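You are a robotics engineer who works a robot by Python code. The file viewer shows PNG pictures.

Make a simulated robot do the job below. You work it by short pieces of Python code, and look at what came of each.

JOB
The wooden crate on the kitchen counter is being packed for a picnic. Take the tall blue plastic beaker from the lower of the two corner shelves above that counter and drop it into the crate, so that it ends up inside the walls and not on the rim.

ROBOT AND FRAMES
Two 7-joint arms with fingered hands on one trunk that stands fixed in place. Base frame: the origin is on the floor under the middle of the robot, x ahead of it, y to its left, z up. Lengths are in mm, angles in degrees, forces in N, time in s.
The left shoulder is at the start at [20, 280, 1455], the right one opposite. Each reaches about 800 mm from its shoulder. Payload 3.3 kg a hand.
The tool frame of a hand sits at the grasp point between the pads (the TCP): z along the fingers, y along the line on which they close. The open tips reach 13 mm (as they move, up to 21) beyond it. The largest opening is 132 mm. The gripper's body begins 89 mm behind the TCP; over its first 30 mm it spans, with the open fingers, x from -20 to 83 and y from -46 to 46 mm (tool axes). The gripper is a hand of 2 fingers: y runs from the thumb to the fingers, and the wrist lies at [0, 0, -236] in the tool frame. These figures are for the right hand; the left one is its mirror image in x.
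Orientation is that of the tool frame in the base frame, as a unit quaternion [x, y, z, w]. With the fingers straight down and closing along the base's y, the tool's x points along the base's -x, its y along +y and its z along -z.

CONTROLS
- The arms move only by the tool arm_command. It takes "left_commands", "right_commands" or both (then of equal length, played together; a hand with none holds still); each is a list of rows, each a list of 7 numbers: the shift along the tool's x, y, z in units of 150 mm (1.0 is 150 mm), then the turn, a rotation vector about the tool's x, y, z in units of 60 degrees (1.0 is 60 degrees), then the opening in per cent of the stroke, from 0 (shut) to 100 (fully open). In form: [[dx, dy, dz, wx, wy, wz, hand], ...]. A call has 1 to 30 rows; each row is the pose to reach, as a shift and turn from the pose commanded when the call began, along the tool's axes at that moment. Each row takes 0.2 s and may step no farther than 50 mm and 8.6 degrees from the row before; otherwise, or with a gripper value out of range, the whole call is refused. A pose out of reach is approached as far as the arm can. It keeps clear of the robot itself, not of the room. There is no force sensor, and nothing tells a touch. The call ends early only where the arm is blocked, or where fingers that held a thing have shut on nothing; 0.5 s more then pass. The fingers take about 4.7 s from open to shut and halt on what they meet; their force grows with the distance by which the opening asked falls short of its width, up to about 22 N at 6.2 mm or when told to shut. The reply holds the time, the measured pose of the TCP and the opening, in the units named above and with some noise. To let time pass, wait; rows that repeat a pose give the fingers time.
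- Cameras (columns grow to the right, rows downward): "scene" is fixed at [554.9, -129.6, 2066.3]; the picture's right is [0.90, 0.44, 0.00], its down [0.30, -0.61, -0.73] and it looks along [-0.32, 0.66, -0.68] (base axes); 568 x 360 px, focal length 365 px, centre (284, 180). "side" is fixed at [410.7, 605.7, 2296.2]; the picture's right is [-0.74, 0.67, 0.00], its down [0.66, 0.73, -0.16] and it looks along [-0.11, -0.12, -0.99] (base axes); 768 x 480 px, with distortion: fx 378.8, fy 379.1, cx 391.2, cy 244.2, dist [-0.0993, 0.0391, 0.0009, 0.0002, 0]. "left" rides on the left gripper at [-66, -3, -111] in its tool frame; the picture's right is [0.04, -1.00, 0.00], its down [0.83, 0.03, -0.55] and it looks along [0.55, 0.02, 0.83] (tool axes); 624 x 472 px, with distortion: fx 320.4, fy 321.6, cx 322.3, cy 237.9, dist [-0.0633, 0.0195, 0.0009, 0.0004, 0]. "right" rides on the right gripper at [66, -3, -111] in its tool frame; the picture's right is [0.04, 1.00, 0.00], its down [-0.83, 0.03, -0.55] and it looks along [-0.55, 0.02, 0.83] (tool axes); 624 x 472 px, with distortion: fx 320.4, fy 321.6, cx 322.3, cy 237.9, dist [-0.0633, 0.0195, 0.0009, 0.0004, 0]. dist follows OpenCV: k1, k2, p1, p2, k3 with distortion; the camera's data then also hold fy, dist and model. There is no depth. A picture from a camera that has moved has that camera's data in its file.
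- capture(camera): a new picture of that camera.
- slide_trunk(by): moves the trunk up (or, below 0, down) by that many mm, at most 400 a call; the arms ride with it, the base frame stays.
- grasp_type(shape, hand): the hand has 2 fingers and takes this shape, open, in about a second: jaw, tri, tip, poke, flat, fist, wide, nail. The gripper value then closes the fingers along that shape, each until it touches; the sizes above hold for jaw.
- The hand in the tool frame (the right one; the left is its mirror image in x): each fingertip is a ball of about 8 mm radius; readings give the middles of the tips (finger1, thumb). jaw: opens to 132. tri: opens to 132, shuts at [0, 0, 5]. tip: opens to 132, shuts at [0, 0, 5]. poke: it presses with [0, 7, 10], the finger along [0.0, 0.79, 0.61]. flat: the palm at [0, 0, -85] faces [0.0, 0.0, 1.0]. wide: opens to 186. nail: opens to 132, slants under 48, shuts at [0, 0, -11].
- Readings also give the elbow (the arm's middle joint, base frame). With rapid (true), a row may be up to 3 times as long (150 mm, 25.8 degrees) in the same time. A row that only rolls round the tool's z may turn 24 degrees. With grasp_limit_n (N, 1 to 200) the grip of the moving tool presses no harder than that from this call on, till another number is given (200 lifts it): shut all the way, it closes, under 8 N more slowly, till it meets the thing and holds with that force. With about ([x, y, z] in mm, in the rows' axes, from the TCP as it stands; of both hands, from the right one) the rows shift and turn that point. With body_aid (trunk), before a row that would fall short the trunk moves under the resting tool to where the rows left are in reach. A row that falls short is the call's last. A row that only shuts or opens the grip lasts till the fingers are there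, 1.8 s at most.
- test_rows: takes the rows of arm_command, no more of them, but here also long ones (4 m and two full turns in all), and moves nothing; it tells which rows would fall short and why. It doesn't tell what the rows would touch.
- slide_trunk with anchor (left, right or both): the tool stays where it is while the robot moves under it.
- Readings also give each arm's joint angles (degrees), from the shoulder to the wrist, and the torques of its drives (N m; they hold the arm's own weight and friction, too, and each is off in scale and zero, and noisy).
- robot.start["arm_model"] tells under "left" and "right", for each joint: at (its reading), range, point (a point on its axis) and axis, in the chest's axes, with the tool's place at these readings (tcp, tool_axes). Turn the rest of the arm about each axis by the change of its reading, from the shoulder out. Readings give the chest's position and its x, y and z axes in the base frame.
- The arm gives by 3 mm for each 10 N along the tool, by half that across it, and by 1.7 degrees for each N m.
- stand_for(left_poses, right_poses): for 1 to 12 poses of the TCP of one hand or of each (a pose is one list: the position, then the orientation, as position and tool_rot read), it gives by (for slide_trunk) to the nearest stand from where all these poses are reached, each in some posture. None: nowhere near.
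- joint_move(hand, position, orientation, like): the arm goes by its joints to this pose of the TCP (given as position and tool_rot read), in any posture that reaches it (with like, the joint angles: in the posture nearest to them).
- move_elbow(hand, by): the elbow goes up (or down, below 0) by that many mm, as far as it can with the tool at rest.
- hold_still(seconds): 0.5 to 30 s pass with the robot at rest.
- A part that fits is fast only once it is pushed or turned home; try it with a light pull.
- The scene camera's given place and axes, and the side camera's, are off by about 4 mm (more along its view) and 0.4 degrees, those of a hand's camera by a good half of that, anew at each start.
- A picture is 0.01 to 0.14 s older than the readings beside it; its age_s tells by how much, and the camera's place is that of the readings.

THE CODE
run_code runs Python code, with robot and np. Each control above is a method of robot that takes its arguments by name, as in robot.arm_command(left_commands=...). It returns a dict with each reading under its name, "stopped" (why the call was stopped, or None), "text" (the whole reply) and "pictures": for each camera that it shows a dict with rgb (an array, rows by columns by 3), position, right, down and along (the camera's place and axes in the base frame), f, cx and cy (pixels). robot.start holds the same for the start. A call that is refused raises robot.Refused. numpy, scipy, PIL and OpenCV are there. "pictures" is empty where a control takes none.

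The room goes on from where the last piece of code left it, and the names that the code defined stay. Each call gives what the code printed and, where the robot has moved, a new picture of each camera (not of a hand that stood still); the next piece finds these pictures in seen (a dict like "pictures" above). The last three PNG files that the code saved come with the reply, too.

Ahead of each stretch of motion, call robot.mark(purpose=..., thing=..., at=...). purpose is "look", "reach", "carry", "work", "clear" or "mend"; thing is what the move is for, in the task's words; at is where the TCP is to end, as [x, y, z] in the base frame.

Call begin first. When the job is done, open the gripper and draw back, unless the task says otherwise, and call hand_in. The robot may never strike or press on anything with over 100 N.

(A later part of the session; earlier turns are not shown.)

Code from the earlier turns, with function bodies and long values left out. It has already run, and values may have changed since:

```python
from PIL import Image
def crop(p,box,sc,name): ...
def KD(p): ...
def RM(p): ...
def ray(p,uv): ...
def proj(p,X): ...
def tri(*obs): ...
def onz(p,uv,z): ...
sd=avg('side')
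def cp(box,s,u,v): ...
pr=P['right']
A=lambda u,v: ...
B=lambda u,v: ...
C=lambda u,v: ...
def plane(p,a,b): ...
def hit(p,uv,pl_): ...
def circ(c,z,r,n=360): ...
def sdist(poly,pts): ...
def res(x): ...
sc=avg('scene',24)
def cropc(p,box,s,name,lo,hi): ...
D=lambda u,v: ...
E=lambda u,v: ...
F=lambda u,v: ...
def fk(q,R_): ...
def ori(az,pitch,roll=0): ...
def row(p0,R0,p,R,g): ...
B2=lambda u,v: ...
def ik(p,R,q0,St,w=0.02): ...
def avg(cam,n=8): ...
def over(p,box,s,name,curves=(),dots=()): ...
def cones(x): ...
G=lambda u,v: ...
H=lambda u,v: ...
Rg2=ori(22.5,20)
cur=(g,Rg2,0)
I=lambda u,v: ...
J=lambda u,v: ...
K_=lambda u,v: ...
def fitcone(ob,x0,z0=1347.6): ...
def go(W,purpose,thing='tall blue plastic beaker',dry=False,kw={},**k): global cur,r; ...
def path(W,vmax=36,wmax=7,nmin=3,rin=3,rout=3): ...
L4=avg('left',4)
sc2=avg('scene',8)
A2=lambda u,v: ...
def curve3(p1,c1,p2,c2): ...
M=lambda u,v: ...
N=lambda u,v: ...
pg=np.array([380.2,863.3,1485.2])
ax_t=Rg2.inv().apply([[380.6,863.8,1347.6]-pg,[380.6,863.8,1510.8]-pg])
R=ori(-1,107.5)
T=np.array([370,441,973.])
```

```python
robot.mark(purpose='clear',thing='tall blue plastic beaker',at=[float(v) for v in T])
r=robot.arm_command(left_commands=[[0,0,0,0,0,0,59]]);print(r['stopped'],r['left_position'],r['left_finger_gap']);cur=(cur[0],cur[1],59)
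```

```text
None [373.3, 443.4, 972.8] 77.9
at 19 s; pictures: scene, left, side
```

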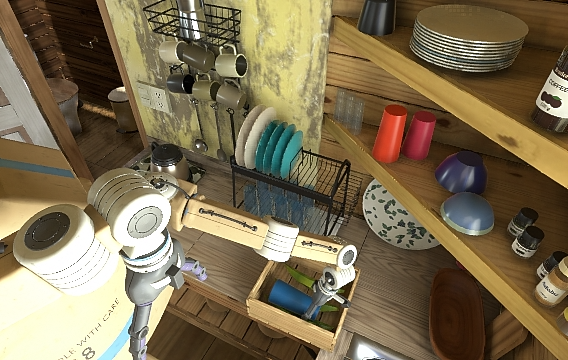

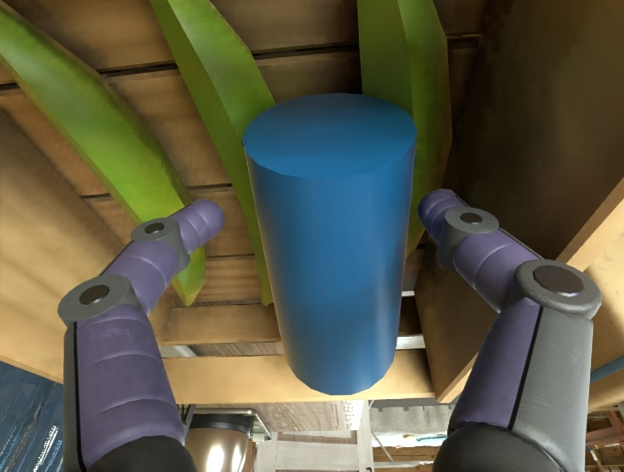

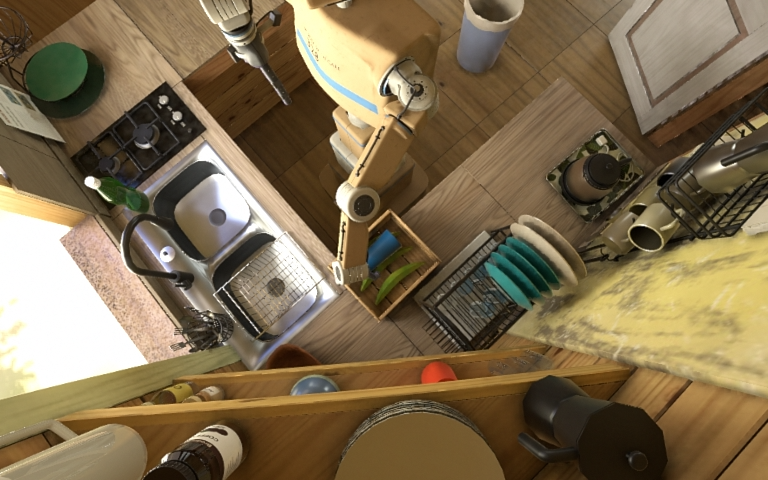

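```python
_=go([((372,443,1035),ori(0,104),61),((372,448,1200),ori(0,92),100)],'clear',vmax=32)
sc3=avg('scene',6);sd3=avg('side',4)
Image.fromarray(np.hstack([sc['rgb'][230:360,235:375],sc3['rgb'][230:360,235:375]])).resize((1400,650),Image.BICUBIC).save('a.png')
Image.fromarray(np.hstack([sd['rgb'][200:330,320:450],sd3['rgb'][200:330,320:450]])).resize((1300,650),Image.BICUBIC).save('b.png')
```

```text
10 every row is in reach
left fingertips at the last pose, as now bent (base frame): [[374.0, 496.0, 1194.0], [374.0, 401.0, 1194.0]]
None clock: 21.6
left_position: [373.1, 450.1, 1197.9]
left_tool_rot: [-0.003, 1.0, 0.001, -0.017]
left_finger_gap: 132.0
left_shape: jaw
left_fingertips: [[0.5, 73.9, 5.9], [-0.3, -74.1, 5.3]]
left_joint angles: [113.3, -8.2, 111.9, 96.8, 68.8, 22.5, -87.7]
left_joint torques: [15.93, -0.99, -3.84, -1.96, 0.0, 0.04, 0.0]
left_elbow: [290.3, 261.9, 1561.8]
left joints allow a turn about the tool's z of: [90.0, -270.0]
trunk travel left (down, up): [-736.0, 25.0]
chest position: [5.5, 3.3, 1454.1]
chest axes: [[1.0, 0.0, -0.0032], [0.0, 1.0, -0.0017], [0.0032, 0.0017, 1.0]]
at 22 s; pictures: scene, left, side, a.png, b.png
```

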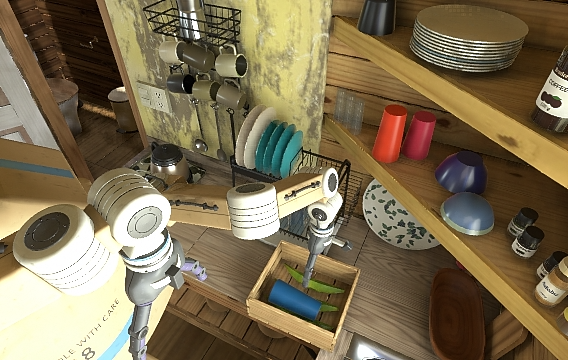

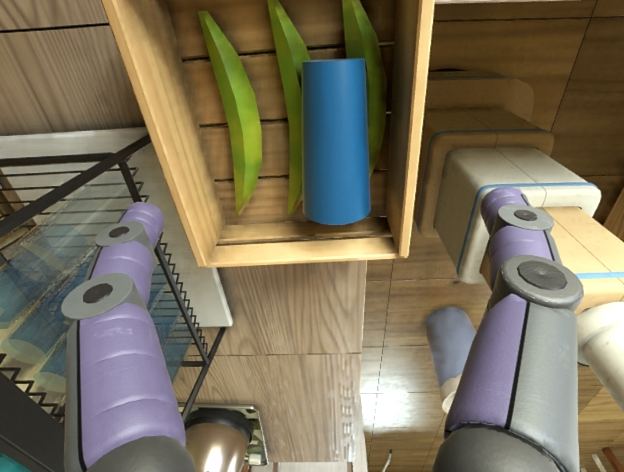

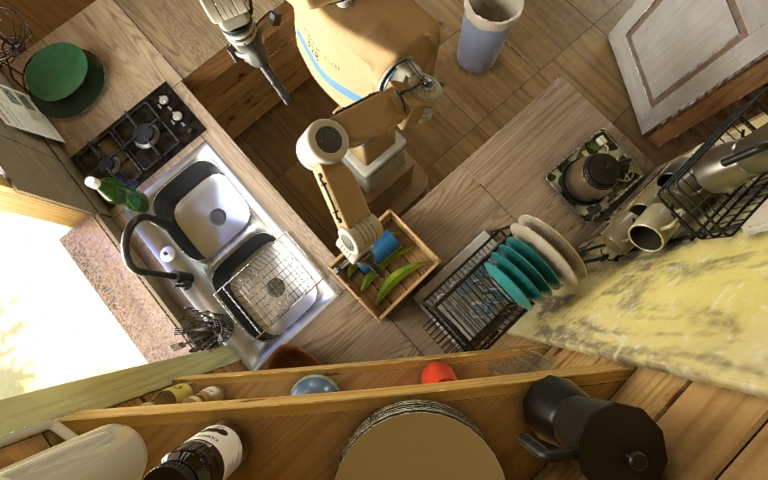

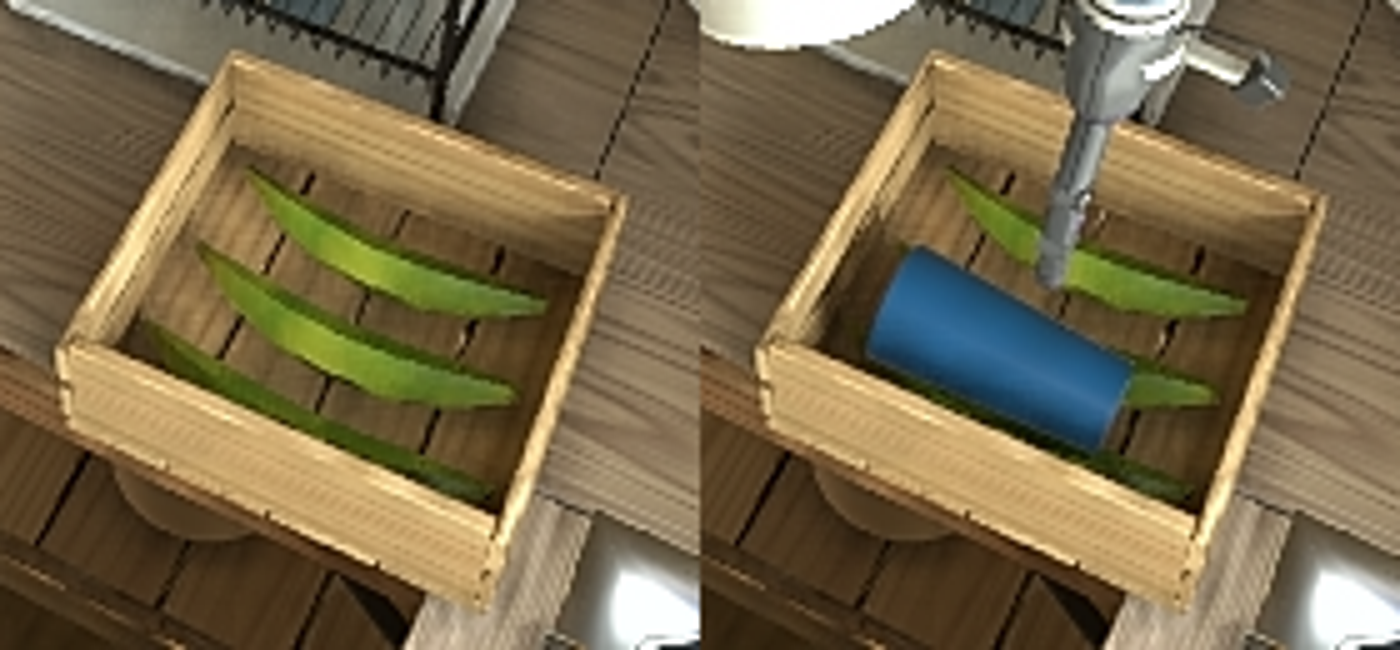

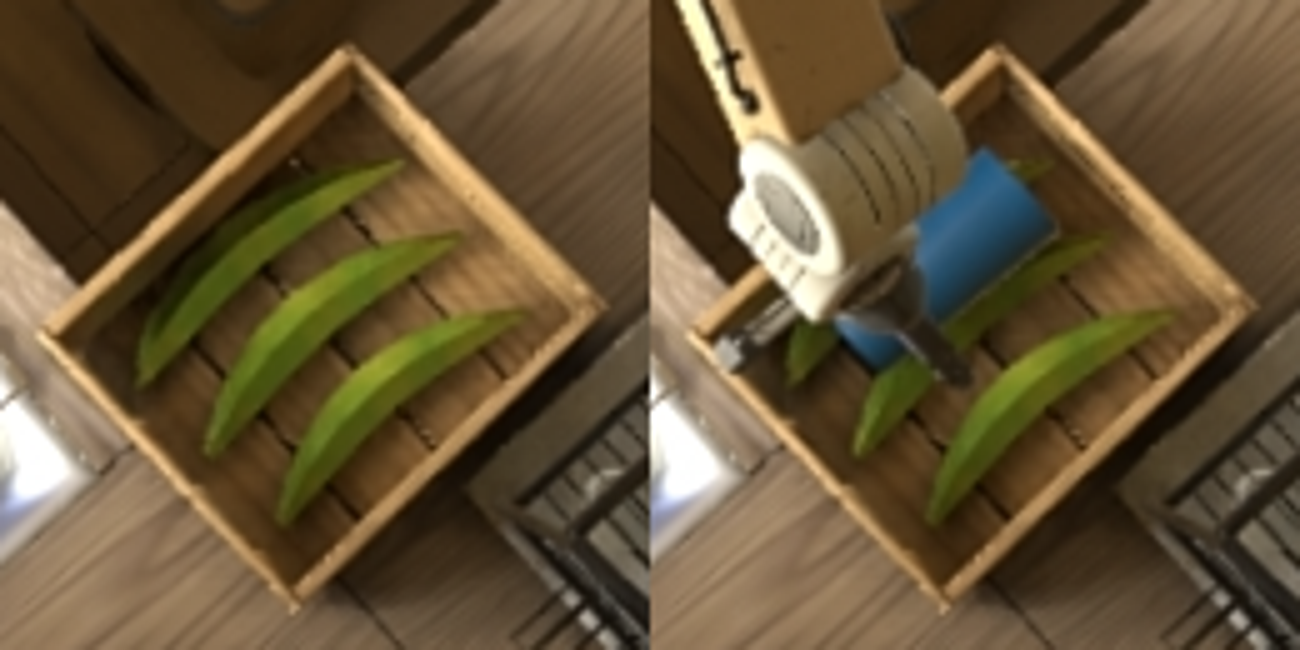

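Request:
hand_in()

```text
Handed in.
```

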